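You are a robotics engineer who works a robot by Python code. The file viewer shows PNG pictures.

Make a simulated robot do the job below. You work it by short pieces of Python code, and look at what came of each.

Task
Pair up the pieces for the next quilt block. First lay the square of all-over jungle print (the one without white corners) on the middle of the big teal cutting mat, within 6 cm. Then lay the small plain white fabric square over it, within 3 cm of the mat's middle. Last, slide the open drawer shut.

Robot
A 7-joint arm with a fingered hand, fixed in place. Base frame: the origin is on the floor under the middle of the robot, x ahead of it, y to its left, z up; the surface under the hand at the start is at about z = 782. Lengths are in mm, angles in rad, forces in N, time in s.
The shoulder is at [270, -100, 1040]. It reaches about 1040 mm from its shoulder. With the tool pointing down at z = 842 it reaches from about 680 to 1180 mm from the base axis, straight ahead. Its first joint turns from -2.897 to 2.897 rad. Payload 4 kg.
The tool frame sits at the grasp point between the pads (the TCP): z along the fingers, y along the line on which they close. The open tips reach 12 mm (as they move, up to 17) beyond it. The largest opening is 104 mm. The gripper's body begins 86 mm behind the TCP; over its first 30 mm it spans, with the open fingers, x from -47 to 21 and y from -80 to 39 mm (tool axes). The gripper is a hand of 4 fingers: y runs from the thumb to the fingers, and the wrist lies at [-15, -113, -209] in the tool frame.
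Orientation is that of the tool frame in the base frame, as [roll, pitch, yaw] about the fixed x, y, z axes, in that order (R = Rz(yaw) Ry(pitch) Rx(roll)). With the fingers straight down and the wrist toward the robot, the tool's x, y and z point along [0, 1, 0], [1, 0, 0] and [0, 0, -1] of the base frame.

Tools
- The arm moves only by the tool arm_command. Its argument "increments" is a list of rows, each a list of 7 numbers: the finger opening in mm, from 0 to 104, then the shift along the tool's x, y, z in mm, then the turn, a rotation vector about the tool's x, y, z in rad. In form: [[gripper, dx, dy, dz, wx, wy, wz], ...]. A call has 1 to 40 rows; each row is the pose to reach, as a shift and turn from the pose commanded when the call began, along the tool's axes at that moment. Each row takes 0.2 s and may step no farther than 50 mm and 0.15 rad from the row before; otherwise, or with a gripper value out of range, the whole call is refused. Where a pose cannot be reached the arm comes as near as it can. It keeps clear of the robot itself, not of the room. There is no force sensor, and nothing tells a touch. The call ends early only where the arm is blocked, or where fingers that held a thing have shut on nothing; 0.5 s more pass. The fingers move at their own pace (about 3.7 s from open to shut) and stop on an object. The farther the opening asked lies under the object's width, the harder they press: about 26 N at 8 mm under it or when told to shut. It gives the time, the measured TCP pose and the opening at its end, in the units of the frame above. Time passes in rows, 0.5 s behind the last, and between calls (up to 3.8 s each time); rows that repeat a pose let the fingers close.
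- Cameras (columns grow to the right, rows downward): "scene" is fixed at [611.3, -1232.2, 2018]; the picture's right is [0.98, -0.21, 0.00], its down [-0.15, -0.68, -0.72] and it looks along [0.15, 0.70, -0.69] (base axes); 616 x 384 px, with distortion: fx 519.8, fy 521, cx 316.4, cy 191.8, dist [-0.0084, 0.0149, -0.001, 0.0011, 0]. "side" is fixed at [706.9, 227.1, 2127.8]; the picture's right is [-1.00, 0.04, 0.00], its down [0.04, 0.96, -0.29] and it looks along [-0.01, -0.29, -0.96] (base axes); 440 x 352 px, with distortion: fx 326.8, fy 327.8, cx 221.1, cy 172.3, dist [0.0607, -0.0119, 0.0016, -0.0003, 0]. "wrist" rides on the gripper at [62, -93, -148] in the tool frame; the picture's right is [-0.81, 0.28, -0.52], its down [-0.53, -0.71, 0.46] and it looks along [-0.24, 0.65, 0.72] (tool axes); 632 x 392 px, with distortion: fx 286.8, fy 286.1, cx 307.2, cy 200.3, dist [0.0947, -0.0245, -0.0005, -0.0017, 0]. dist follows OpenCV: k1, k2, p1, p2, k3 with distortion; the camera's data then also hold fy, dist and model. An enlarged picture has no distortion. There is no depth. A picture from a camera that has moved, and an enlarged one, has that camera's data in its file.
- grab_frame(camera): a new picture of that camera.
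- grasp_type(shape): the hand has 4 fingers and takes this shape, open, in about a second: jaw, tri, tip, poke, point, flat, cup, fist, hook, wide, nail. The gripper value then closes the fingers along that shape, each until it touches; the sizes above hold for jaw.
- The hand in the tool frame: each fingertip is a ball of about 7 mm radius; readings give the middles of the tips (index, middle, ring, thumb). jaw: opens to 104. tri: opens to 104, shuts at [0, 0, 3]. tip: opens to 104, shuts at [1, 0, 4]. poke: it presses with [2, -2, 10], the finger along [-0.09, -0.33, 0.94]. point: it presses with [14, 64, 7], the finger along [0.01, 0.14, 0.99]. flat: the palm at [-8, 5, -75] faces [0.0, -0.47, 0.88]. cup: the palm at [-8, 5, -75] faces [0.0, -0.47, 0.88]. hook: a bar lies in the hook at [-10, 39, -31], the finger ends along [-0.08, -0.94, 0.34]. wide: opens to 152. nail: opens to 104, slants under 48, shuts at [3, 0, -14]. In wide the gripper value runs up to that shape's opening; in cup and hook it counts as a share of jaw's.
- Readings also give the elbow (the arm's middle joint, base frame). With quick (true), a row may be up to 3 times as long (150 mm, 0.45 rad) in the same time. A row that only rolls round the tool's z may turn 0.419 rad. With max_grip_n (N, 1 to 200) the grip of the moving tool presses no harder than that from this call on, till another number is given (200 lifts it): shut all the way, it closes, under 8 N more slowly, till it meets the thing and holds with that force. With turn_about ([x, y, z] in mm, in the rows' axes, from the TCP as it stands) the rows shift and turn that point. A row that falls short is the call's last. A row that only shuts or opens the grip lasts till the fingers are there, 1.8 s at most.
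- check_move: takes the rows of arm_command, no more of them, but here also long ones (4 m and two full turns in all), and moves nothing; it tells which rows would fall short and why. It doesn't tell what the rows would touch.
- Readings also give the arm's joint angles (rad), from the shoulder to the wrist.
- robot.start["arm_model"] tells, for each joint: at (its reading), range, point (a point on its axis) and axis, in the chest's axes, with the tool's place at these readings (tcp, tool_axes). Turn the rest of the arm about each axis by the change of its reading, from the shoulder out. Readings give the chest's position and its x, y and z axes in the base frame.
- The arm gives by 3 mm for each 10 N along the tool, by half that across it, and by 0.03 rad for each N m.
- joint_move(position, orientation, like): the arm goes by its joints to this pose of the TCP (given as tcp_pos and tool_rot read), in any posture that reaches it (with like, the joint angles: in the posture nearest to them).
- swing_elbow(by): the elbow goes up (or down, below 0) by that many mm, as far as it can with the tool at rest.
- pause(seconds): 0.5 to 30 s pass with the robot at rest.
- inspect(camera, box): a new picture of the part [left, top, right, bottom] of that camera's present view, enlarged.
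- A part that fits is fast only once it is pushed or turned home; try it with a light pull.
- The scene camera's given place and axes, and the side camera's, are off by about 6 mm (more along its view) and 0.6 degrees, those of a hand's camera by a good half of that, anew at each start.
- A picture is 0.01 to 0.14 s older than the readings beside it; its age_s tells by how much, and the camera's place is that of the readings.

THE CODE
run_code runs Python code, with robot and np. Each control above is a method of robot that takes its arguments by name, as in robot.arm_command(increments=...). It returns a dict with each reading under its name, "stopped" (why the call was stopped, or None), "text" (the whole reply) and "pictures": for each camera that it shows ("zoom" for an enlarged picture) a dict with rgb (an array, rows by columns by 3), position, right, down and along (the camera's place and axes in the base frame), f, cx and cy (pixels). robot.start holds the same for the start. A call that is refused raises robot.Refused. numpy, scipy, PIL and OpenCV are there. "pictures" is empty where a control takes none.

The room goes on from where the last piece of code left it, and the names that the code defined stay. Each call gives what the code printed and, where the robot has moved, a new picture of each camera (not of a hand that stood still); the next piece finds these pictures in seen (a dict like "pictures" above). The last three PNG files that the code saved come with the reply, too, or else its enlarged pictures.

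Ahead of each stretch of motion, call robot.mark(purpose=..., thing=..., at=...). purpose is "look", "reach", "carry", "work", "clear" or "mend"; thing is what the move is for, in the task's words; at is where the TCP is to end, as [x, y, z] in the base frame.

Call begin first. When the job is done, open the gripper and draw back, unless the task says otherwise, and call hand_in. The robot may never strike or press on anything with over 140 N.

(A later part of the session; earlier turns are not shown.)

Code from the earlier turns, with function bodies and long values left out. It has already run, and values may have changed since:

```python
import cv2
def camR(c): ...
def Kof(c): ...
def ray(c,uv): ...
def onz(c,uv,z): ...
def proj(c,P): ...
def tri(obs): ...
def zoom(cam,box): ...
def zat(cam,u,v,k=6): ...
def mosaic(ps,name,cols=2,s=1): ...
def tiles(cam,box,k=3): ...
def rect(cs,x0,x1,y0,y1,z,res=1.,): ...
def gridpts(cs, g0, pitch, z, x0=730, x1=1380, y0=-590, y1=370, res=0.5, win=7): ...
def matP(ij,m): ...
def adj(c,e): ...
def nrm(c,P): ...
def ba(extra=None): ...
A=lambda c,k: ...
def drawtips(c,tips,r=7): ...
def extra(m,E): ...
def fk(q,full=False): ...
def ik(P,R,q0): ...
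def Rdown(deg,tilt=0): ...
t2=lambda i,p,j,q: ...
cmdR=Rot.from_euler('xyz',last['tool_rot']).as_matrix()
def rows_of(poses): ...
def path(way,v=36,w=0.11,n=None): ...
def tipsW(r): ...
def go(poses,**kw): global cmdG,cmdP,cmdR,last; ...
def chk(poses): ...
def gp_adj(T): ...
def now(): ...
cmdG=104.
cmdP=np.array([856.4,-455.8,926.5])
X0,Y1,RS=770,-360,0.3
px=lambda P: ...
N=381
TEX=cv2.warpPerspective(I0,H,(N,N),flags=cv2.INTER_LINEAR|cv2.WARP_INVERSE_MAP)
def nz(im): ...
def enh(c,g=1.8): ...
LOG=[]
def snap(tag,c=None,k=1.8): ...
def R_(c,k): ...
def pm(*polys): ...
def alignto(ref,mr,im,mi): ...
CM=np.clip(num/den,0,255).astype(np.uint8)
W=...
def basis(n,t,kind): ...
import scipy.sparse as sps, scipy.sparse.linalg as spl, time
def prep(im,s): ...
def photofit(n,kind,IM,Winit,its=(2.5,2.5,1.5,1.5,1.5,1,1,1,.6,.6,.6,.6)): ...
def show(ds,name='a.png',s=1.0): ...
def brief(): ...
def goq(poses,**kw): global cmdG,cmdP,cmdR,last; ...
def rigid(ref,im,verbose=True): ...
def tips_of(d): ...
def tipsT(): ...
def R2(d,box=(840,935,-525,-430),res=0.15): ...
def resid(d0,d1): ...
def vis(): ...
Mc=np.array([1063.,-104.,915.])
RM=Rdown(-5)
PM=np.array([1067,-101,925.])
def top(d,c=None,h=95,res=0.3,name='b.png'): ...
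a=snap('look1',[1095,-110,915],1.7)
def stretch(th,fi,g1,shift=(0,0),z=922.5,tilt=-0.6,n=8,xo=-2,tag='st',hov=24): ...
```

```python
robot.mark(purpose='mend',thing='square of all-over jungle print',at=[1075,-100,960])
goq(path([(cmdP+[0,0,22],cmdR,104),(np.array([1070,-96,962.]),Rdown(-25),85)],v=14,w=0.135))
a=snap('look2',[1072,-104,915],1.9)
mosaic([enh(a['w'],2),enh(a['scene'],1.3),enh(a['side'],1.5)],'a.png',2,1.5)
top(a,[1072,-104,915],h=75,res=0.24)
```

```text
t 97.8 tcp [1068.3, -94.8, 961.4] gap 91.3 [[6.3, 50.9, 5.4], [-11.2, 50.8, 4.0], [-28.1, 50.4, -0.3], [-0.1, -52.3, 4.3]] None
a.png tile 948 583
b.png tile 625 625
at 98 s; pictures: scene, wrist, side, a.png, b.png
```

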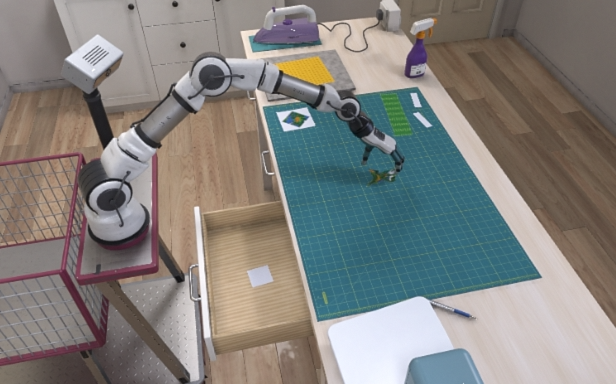

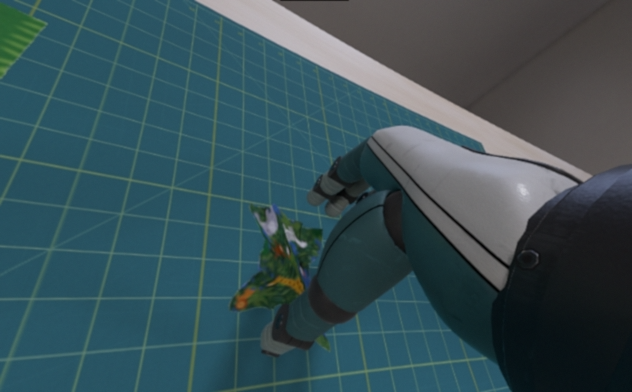

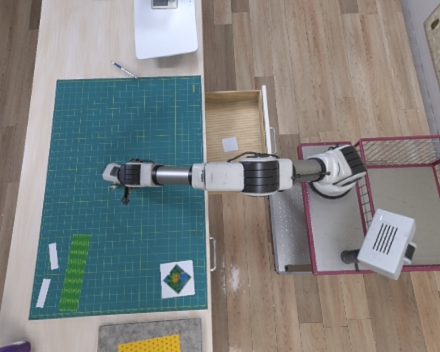

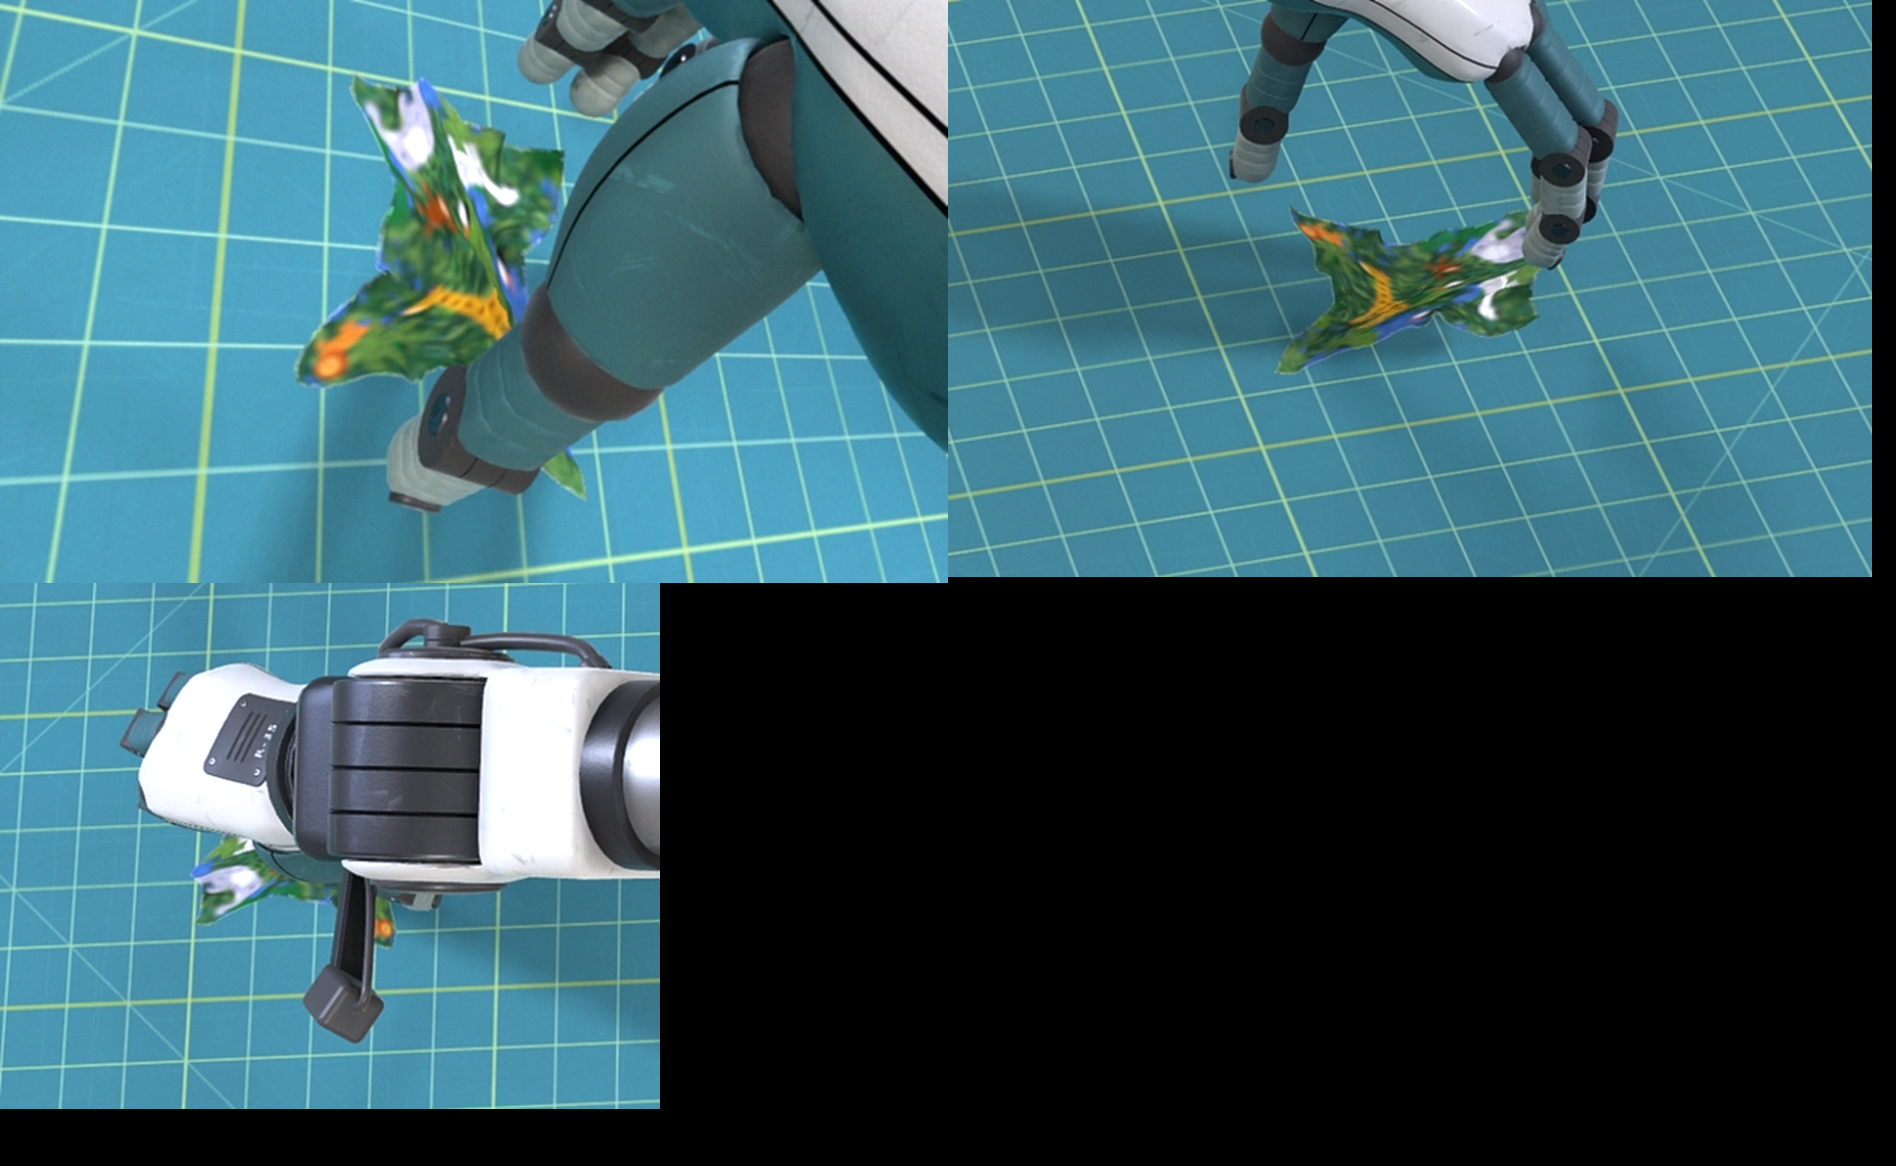

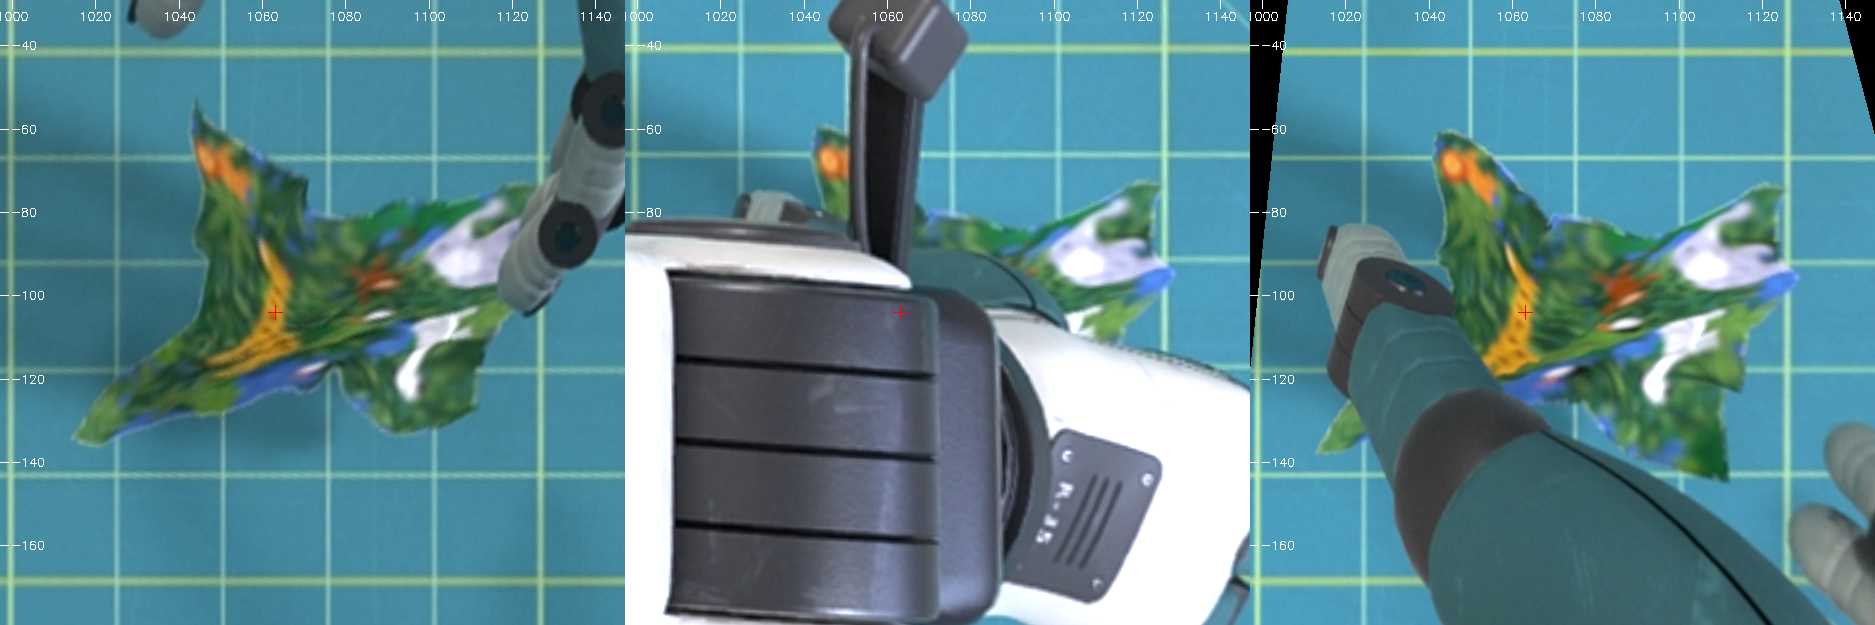

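```python
print([(i,d['tag']) for i,d in enumerate(LOG)])
L={d['tag']:d for d in LOG}
for t in('e2 up9','spread down'): rigid(CM,R_(L[t]['scene'],'scene'))
ims=[]
for t in('look1','st down'):
    pass
seq=[d for d in LOG if d['tag'] in('opened','look1','st down','st open','look2')]
mosaic([enh(rect([A(d['scene'],'scene')],1000,1160,-180,-40,915,0.33),1.4) for d in seq],'a.png',4)
z1=zat('wrist',275,265,3.3);z2=zat('scene',382,177)
mosaic([enh(z1,2.2),cv2.resize(enh(z2,1.5)[120:260,200:420],None,fx=2.8,fy=2.8,interpolation=cv2.INTER_CUBIC)],'b.png',2,1.5)
```

```text
[(0, 'lifted shut'), (1, 'open'), (2, 'edge down'), (3, 'edge 12'), (4, 'edge 3'), (5, 'edge lift'), (6, 'e2 down'), (7, 'e2 shut'), (8, 'e2 up3'), (9, 'e2 up9'), (10, 'spread down'), (11, 'spread 64'), (12, 'fold shut'), (13, 'fold lifted'), (14, 'over middle'), (15, 'set down'), (16, 'opened'), (17, 'look1'), (18, 'st down'), (19, 'st open'), (20, 'st down'), (21, 'st open'), (22, 'look2')]
inl 268 292 rot -2.4305132286863063 sc 1.0003701242175536 shift mm [-5.223 -2.893]
inl 90 114 rot -2.130277491361484 sc 0.9972917688539318 shift mm [-5.481 -2.634]
a.png tile 485 425
b.png tile 948 588
at 98 s; pictures: a.png, b.png
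```

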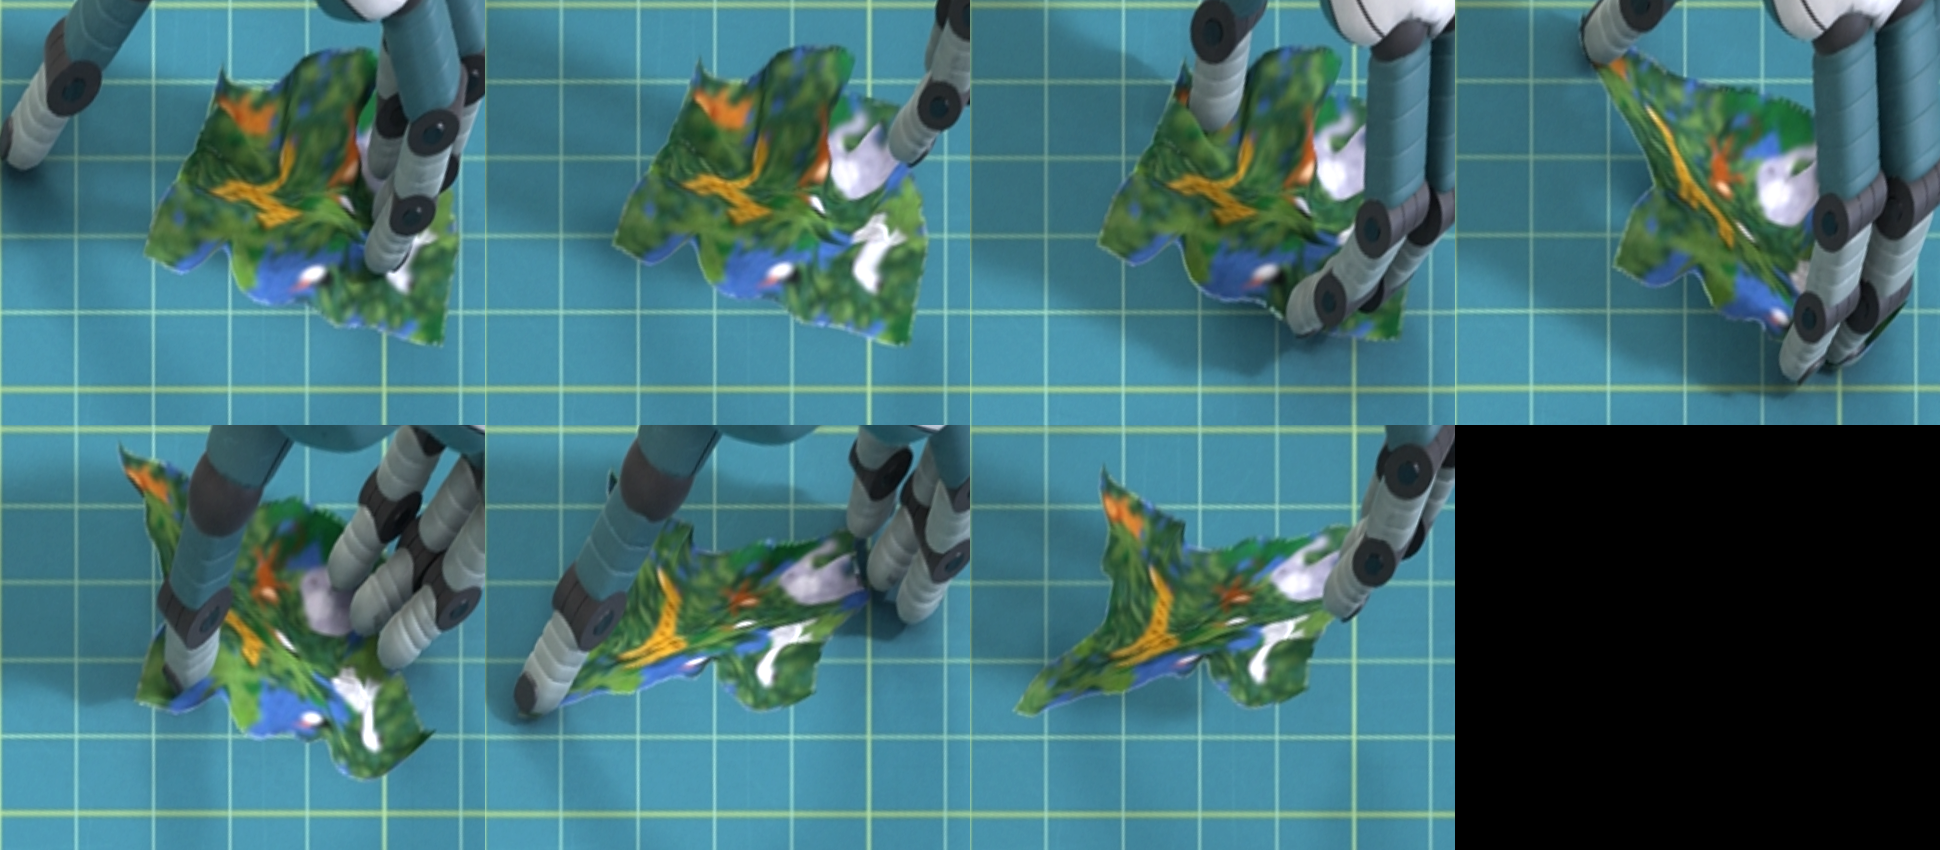

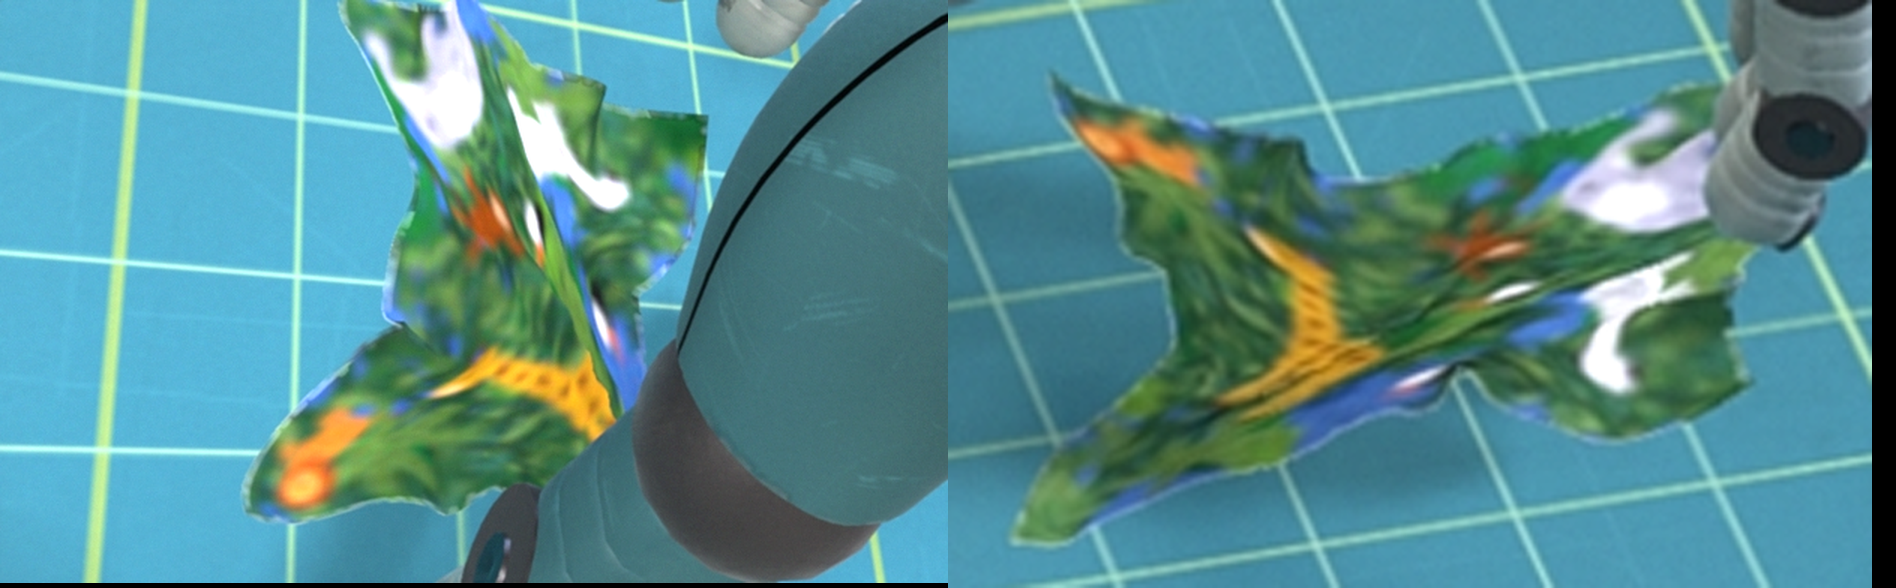

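```python
stretch((1080,-88),(1079,-115.5),74,shift=(-8,0),z=920,tilt=-0.3,n=14,tag='u1',hov=28)
```

```text
yaw -87.91835178641793 g0 13.218175811634026 [1080.818 -103.549  920.   ]
t 101.8 tcp [1079.2, -101.8, 928.4] gap 12.9 [[5.2, 13.2, 3.4], [-10.9, 14.0, 3.7], [-28.3, 13.5, 1.4], [0.1, -13.5, 3.1]] None
(array([1078.983, -101.722,  926.54 ]), array([-3.141, -0.007,  0.04 ]))
t 106.4 tcp [1072.4, -102.0, 927.2] gap 79.0 [[6.0, 44.9, 3.8], [-11.1, 47.5, 3.2], [-27.4, 40.5, 0.3], [0.2, -48.7, 2.2]] None
(array([1070.568, -101.83 ,  925.834]), array([ 3.133, -0.004,  0.042]))
[[  4.636  42.631   3.223]
 [-12.462  45.016   2.236]
 [-29.269  39.418  -0.794]
 [ -1.979 -50.67    2.735]]
a.png tile 821 505
b.png tile 634 634
at 106 s; pictures: scene, wrist, side, a.png, b.png
```

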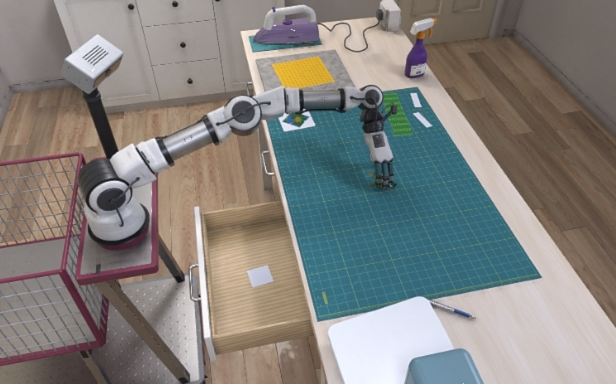

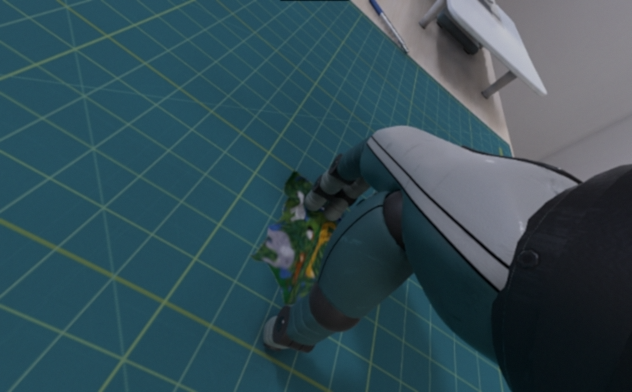

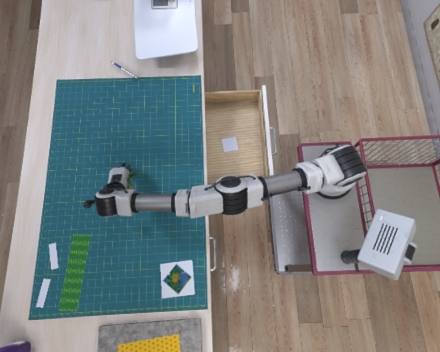

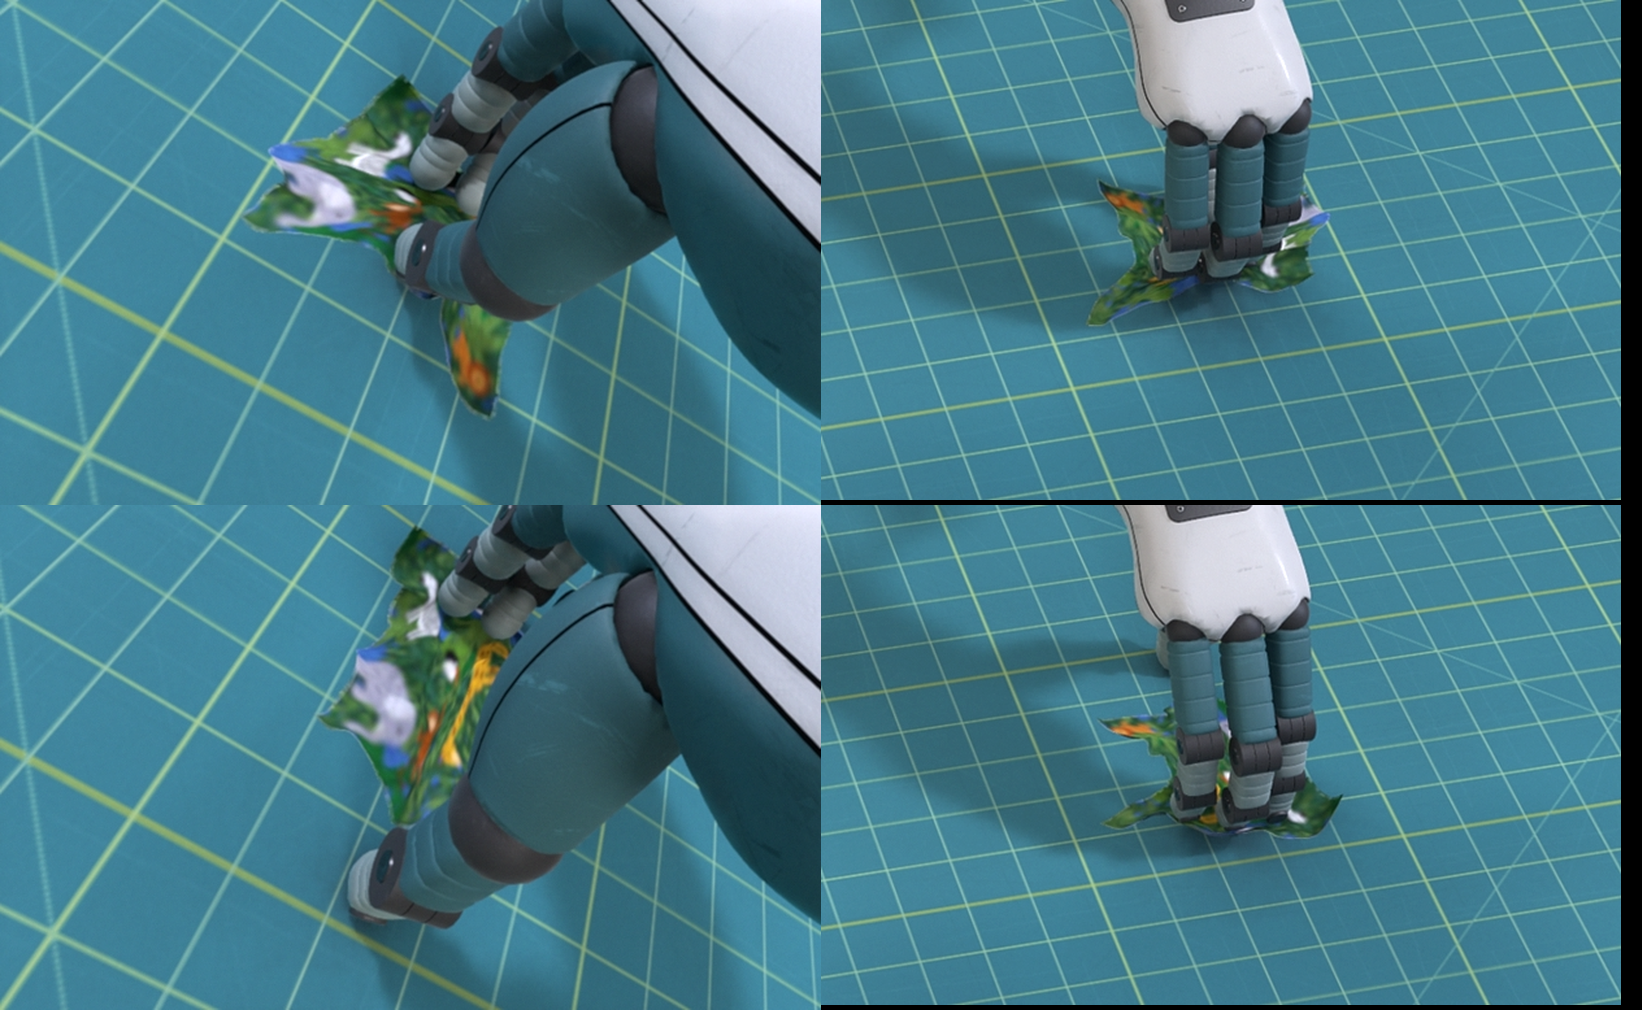

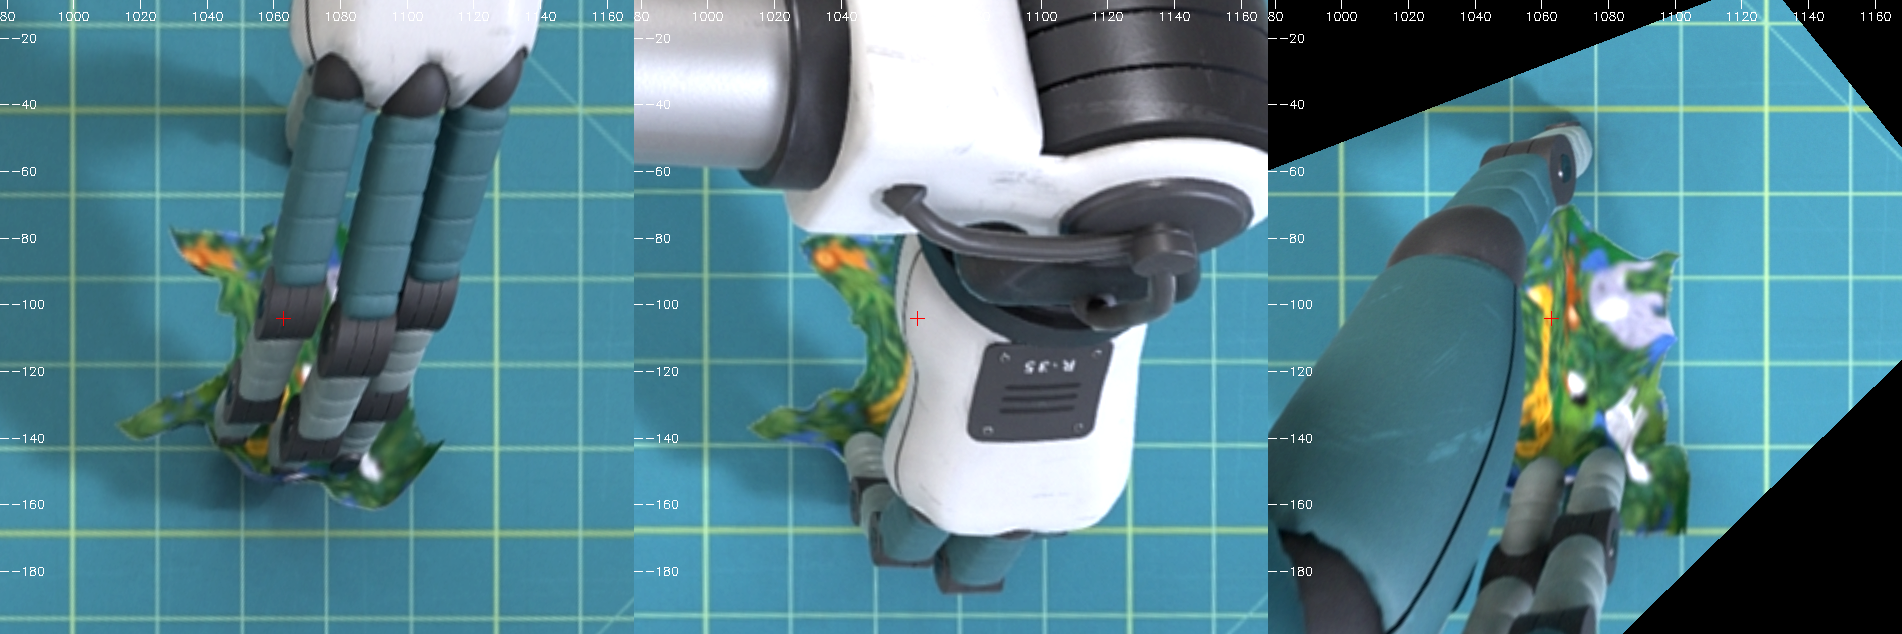

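```python
NN=9;SZ=114.
gi,gj=np.meshgrid(np.arange(NN),np.arange(NN));UV0=np.stack([gi.ravel(),gj.ravel()],1)*SZ/(NN-1)
def mesh(wd):
    Ed=[];w=[]
    for j in range(NN):
        for i in range(NN):
            k=j*NN+i
            if i<NN-1: Ed.append((k,k+1));w.append(1)
            if j<NN-1: Ed.append((k,k+NN));w.append(1)
            if i<NN-1 and j<NN-1: Ed+=[(k,k+NN+1),(k+1,k+NN)];w+=[wd,wd]
    Ed=np.array(Ed);return Ed,np.array(w,float),np.linalg.norm(UV0[Ed[:,0]]-UV0[Ed[:,1]],axis=1)
def bil(uv):
    s=np.clip(np.array(uv)/SZ*(NN-1),0,NN-1-1e-9);i,j=s.astype(int);f=s-[i,j];w=np.zeros(NN*NN)
    w[j*NN+i]=(1-f[0])*(1-f[1]);w[j*NN+i+1]=f[0]*(1-f[1]);w[(j+1)*NN+i]=(1-f[0])*f[1];w[(j+1)*NN+i+1]=f[0]*f[1];return w
def simu(X,uvs,disp,M,p=1.,step=2.5,it=5):
    Ed,w,L0=M;X=X.copy();disp=np.array(disp,float);n=max(2,int(np.ptp(disp,axis=0).dot(np.ptp(disp,axis=0))**.5/step))
    C=np.kron(np.array([bil(u) for u in uvs]),np.eye(2));CC=1e3*C.T@C;rhs=1e3*C.T@(disp/n).ravel();ar=np.arange(len(Ed));dl=np.full(len(Ed),.2)
    for s in range(n):
        D=X[Ed[:,1]]-X[Ed[:,0]];l=np.linalg.norm(D,axis=1);D/=l[:,None]+1e-9
        J=np.zeros((len(Ed),NN*NN,2));J[ar,Ed[:,1]]=D;J[ar,Ed[:,0]]=-D;J=J.reshape(len(Ed),-1);act=l>L0
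        for k in range(it):
            ww=w*(np.abs(dl)+.01)**(p-2)*.2**(2-p);pen=60.*act
            dx=np.linalg.solve((J.T*(ww+pen))@J+CC+1e-3*np.eye(2*NN*NN),rhs+J.T@(pen*(L0-l)*np.where(l>L0,.3,1)))
            dl=J@dx;act=l+dl>L0
        X+=dx.reshape(-1,2)
    return X
BD=np.r_[np.arange(NN),np.arange(NN)*NN+NN-1,NN*NN-1-np.arange(NN),(NN-1-np.arange(NN))*NN]
area=lambda X: cv2.contourArea(X[BD].astype(np.float32))/SZ**2
def drawX(X,im,c,h,res):
    im=np.ascontiguousarray(im).copy();P=np.stack([(X[:,0]-c[0]+h)/res,(c[1]+h-X[:,1])/res],1).reshape(NN,NN,2)
    for k in range(NN):
        cv2.polylines(im,[P[k].astype(np.int32)],False,(255,40,40),1,cv2.LINE_AA);cv2.polylines(im,[np.ascontiguousarray(P[:,k]).astype(np.int32)],False,(255,40,40),1,cv2.LINE_AA)
    return im
Xs=np.array([W[int(v/SZ*(N-1)),int(u/SZ*(N-1))] for u,v in UV0]);Xs=np.stack([X0+Xs[:,0]*RS,Y1-Xs[:,1]*RS],1)
def align(X,Y):
    a,b=X-X.mean(0),Y-Y.mean(0);u,s,vt=np.linalg.svd(a.T@b);return a@u@vt+Y.mean(0)
ims=[];t=time.time()
for p in(1,1.4,2):
    for wd in(.1,.3,.7,1.5):
        X=align(simu(UV0*1.,[(56,27),(51,84),(66,84)],[(0,14),(0,-14),(0,-14)],mesh(wd),p),Xs)
        print(p,wd,np.sqrt(((X-Xs)**2).sum(1).mean()).round(2),round(area(X),2),round(area(Xs),2));ims.append(drawX(X,enh(CM,1.2),(865,-455),95,.3)[60:,:560])
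print(time.time()-t);mosaic(ims,'a.png',4,0.8)
```

```text
1 0.1 3.57 0.83 0.8
1 0.3 3.43 0.84 0.8
1 0.7 3.33 0.84 0.8
1 1.5 3.34 0.84 0.8
1.4 0.1 3.07 0.83 0.8
1.4 0.3 2.93 0.83 0.8
1.4 0.7 2.93 0.83 0.8
1.4 1.5 2.93 0.83 0.8
2 0.1 3.32 0.82 0.8
2 0.3 3.51 0.82 0.8
2 0.7 3.62 0.82 0.8
2 1.5 3.67 0.83 0.8
0.28426551818847656
a.png tile 448 459
at 106 s; pictures: a.png
```

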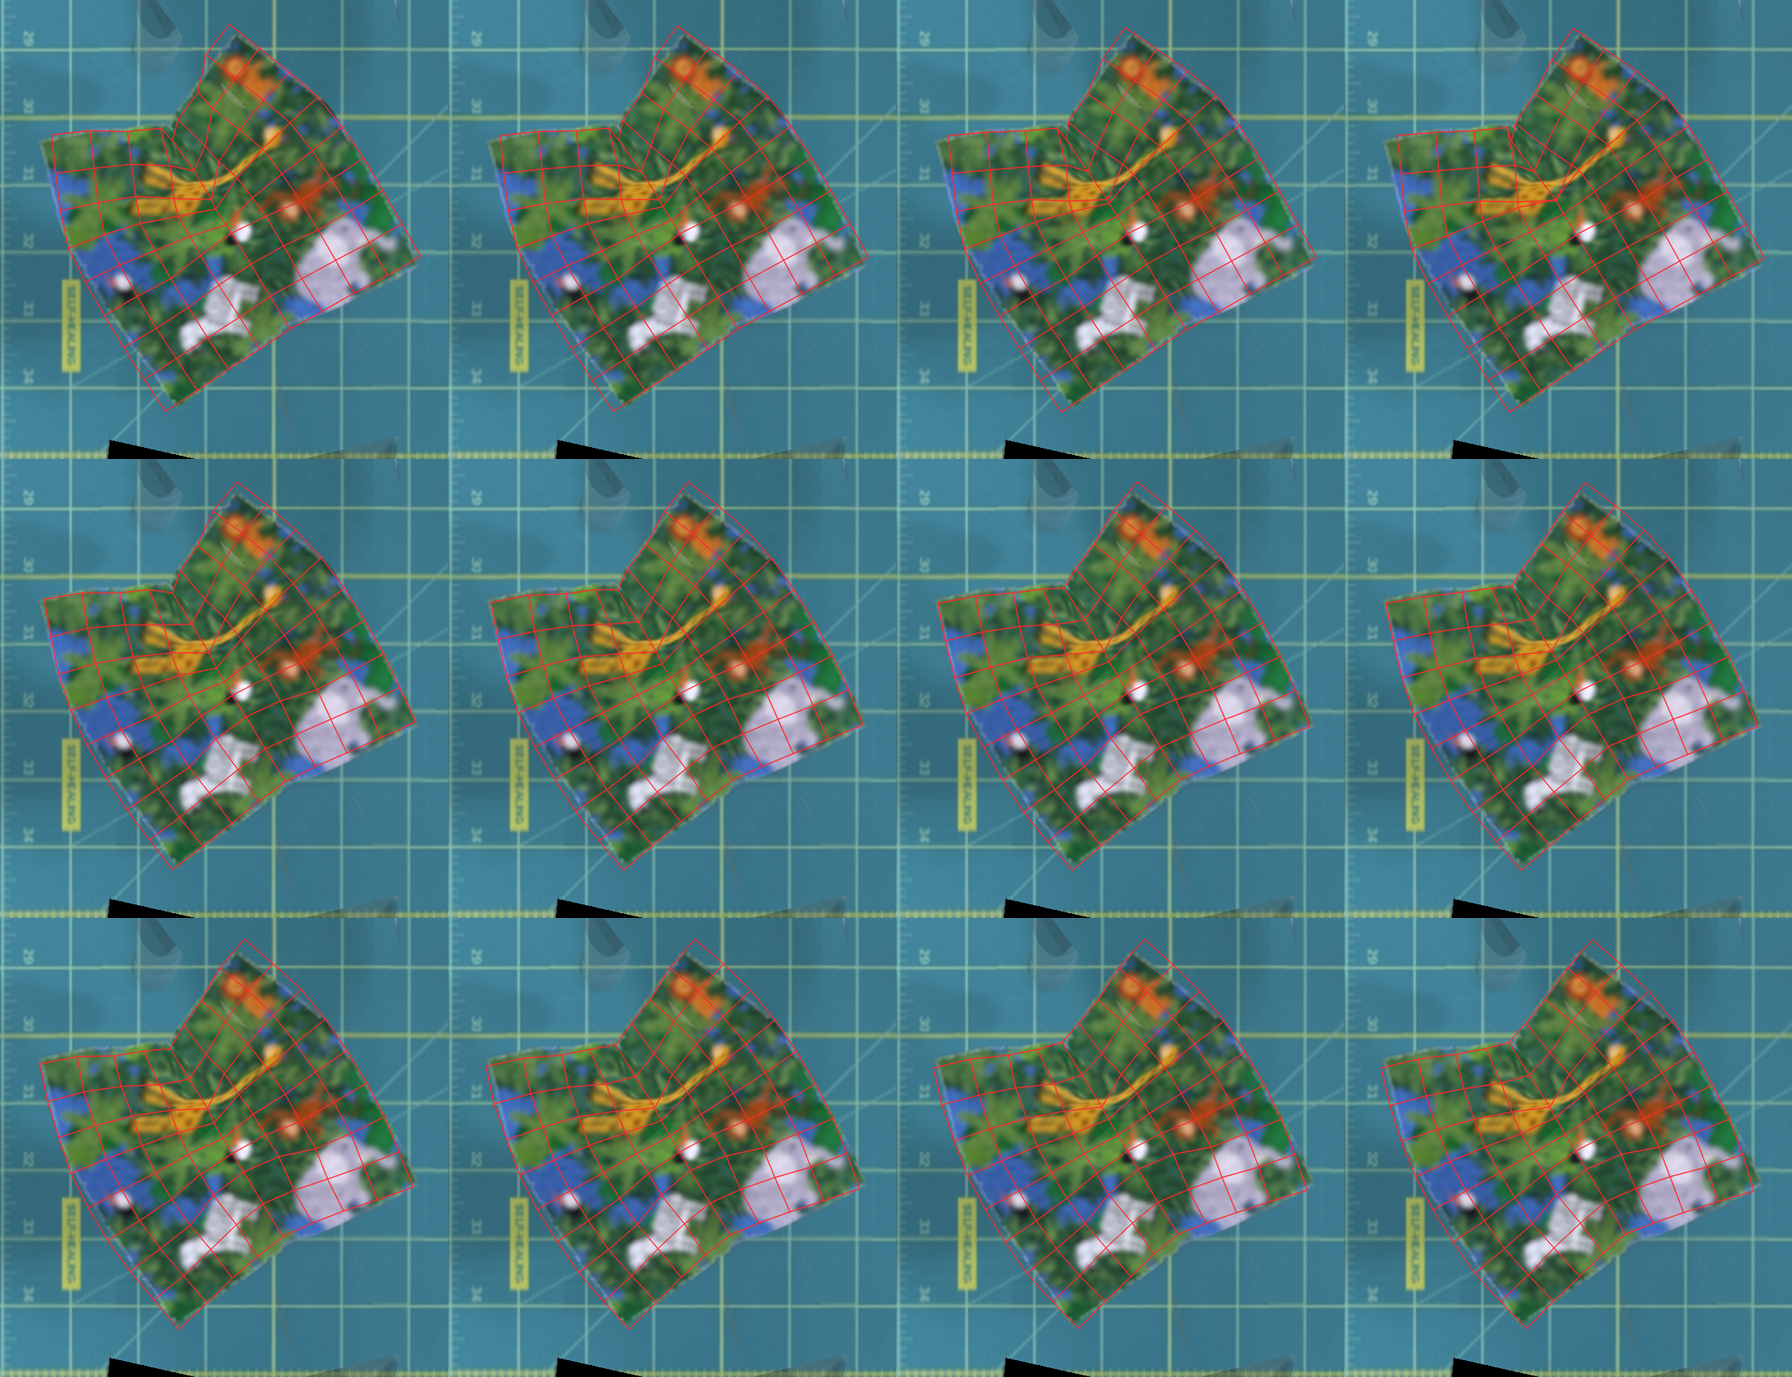

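```python
def lookpose(P,yaw,g,tag,c=(1065,-110,915)):
    robot.mark(purpose='mend',thing='square of all-over jungle print',at=list(map(float,P)))
    goq(path([(cmdP+[0,0,24],cmdR,cmdG),(np.array(P,float),Rdown(yaw),g)],v=14,w=0.135))
    a=snap(tag,c,1.9);top2(a,c);return a
def top2(d,c=(1065,-110,915),h=80,res=0.2,name='b.png',X=None):
    ims=[]
    for k,g in(('scene',1.4),('w',1.9)):
        im=np.ascontiguousarray(enh(rect([A(d[k],k)],c[0]-h,c[0]+h,c[1]-h,c[1]+h,c[2],res),g))
        for x in range(int(np.ceil((c[0]-h)/20))*20,int(c[0]+h),20):
            u=int((x-c[0]+h)/res);cv2.line(im,(u,0),(u,8),(255,255,255),1);cv2.putText(im,str(x),(u-16,20),0,.4,(255,255,255),1)
        for y in range(int(np.ceil((c[1]-h)/20))*20,int(c[1]+h),20):
            v=int((c[1]+h-y)/res);cv2.line(im,(0,v),(8,v),(255,255,255),1);cv2.putText(im,str(y),(10,v+4),0,.4,(255,255,255),1)
        cv2.drawMarker(im,(int((Mc[0]-c[0]+h)/res),int((c[1]+h-Mc[1])/res)),(255,0,0),cv2.MARKER_CROSS,14,1)
        if X is not None: im=drawX(X,im,c,h,res)
        ims.append(im)
    mosaic(ims,name,2)
a=lookpose([1066,-100,964],-30,80,'look3')
tx=cv2.resize(enh(TEX,1.4),(798,798),interpolation=cv2.INTER_CUBIC)
for k in range(0,114,10):
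    cv2.putText(tx,str(k),(k*7,12),0,.4,(255,255,255),1);cv2.putText(tx,str(k),(0,k*7+4),0,.4,(255,255,255),1)
mosaic([tx],'a.png',1)
top2(L['look2'],name='c.png')
```

```text
t 109.3 tcp [1064.3, -99.1, 964.3] gap 77.1 [[6.2, 46.7, 4.0], [-10.6, 46.6, 3.7], [-28.7, 46.7, -0.1], [0.3, -47.1, 3.6]] None
b.png tile 800 800
a.png tile 798 798
c.png tile 800 800
at 109 s; pictures: scene, wrist, side, b.png, a.png, c.png
```

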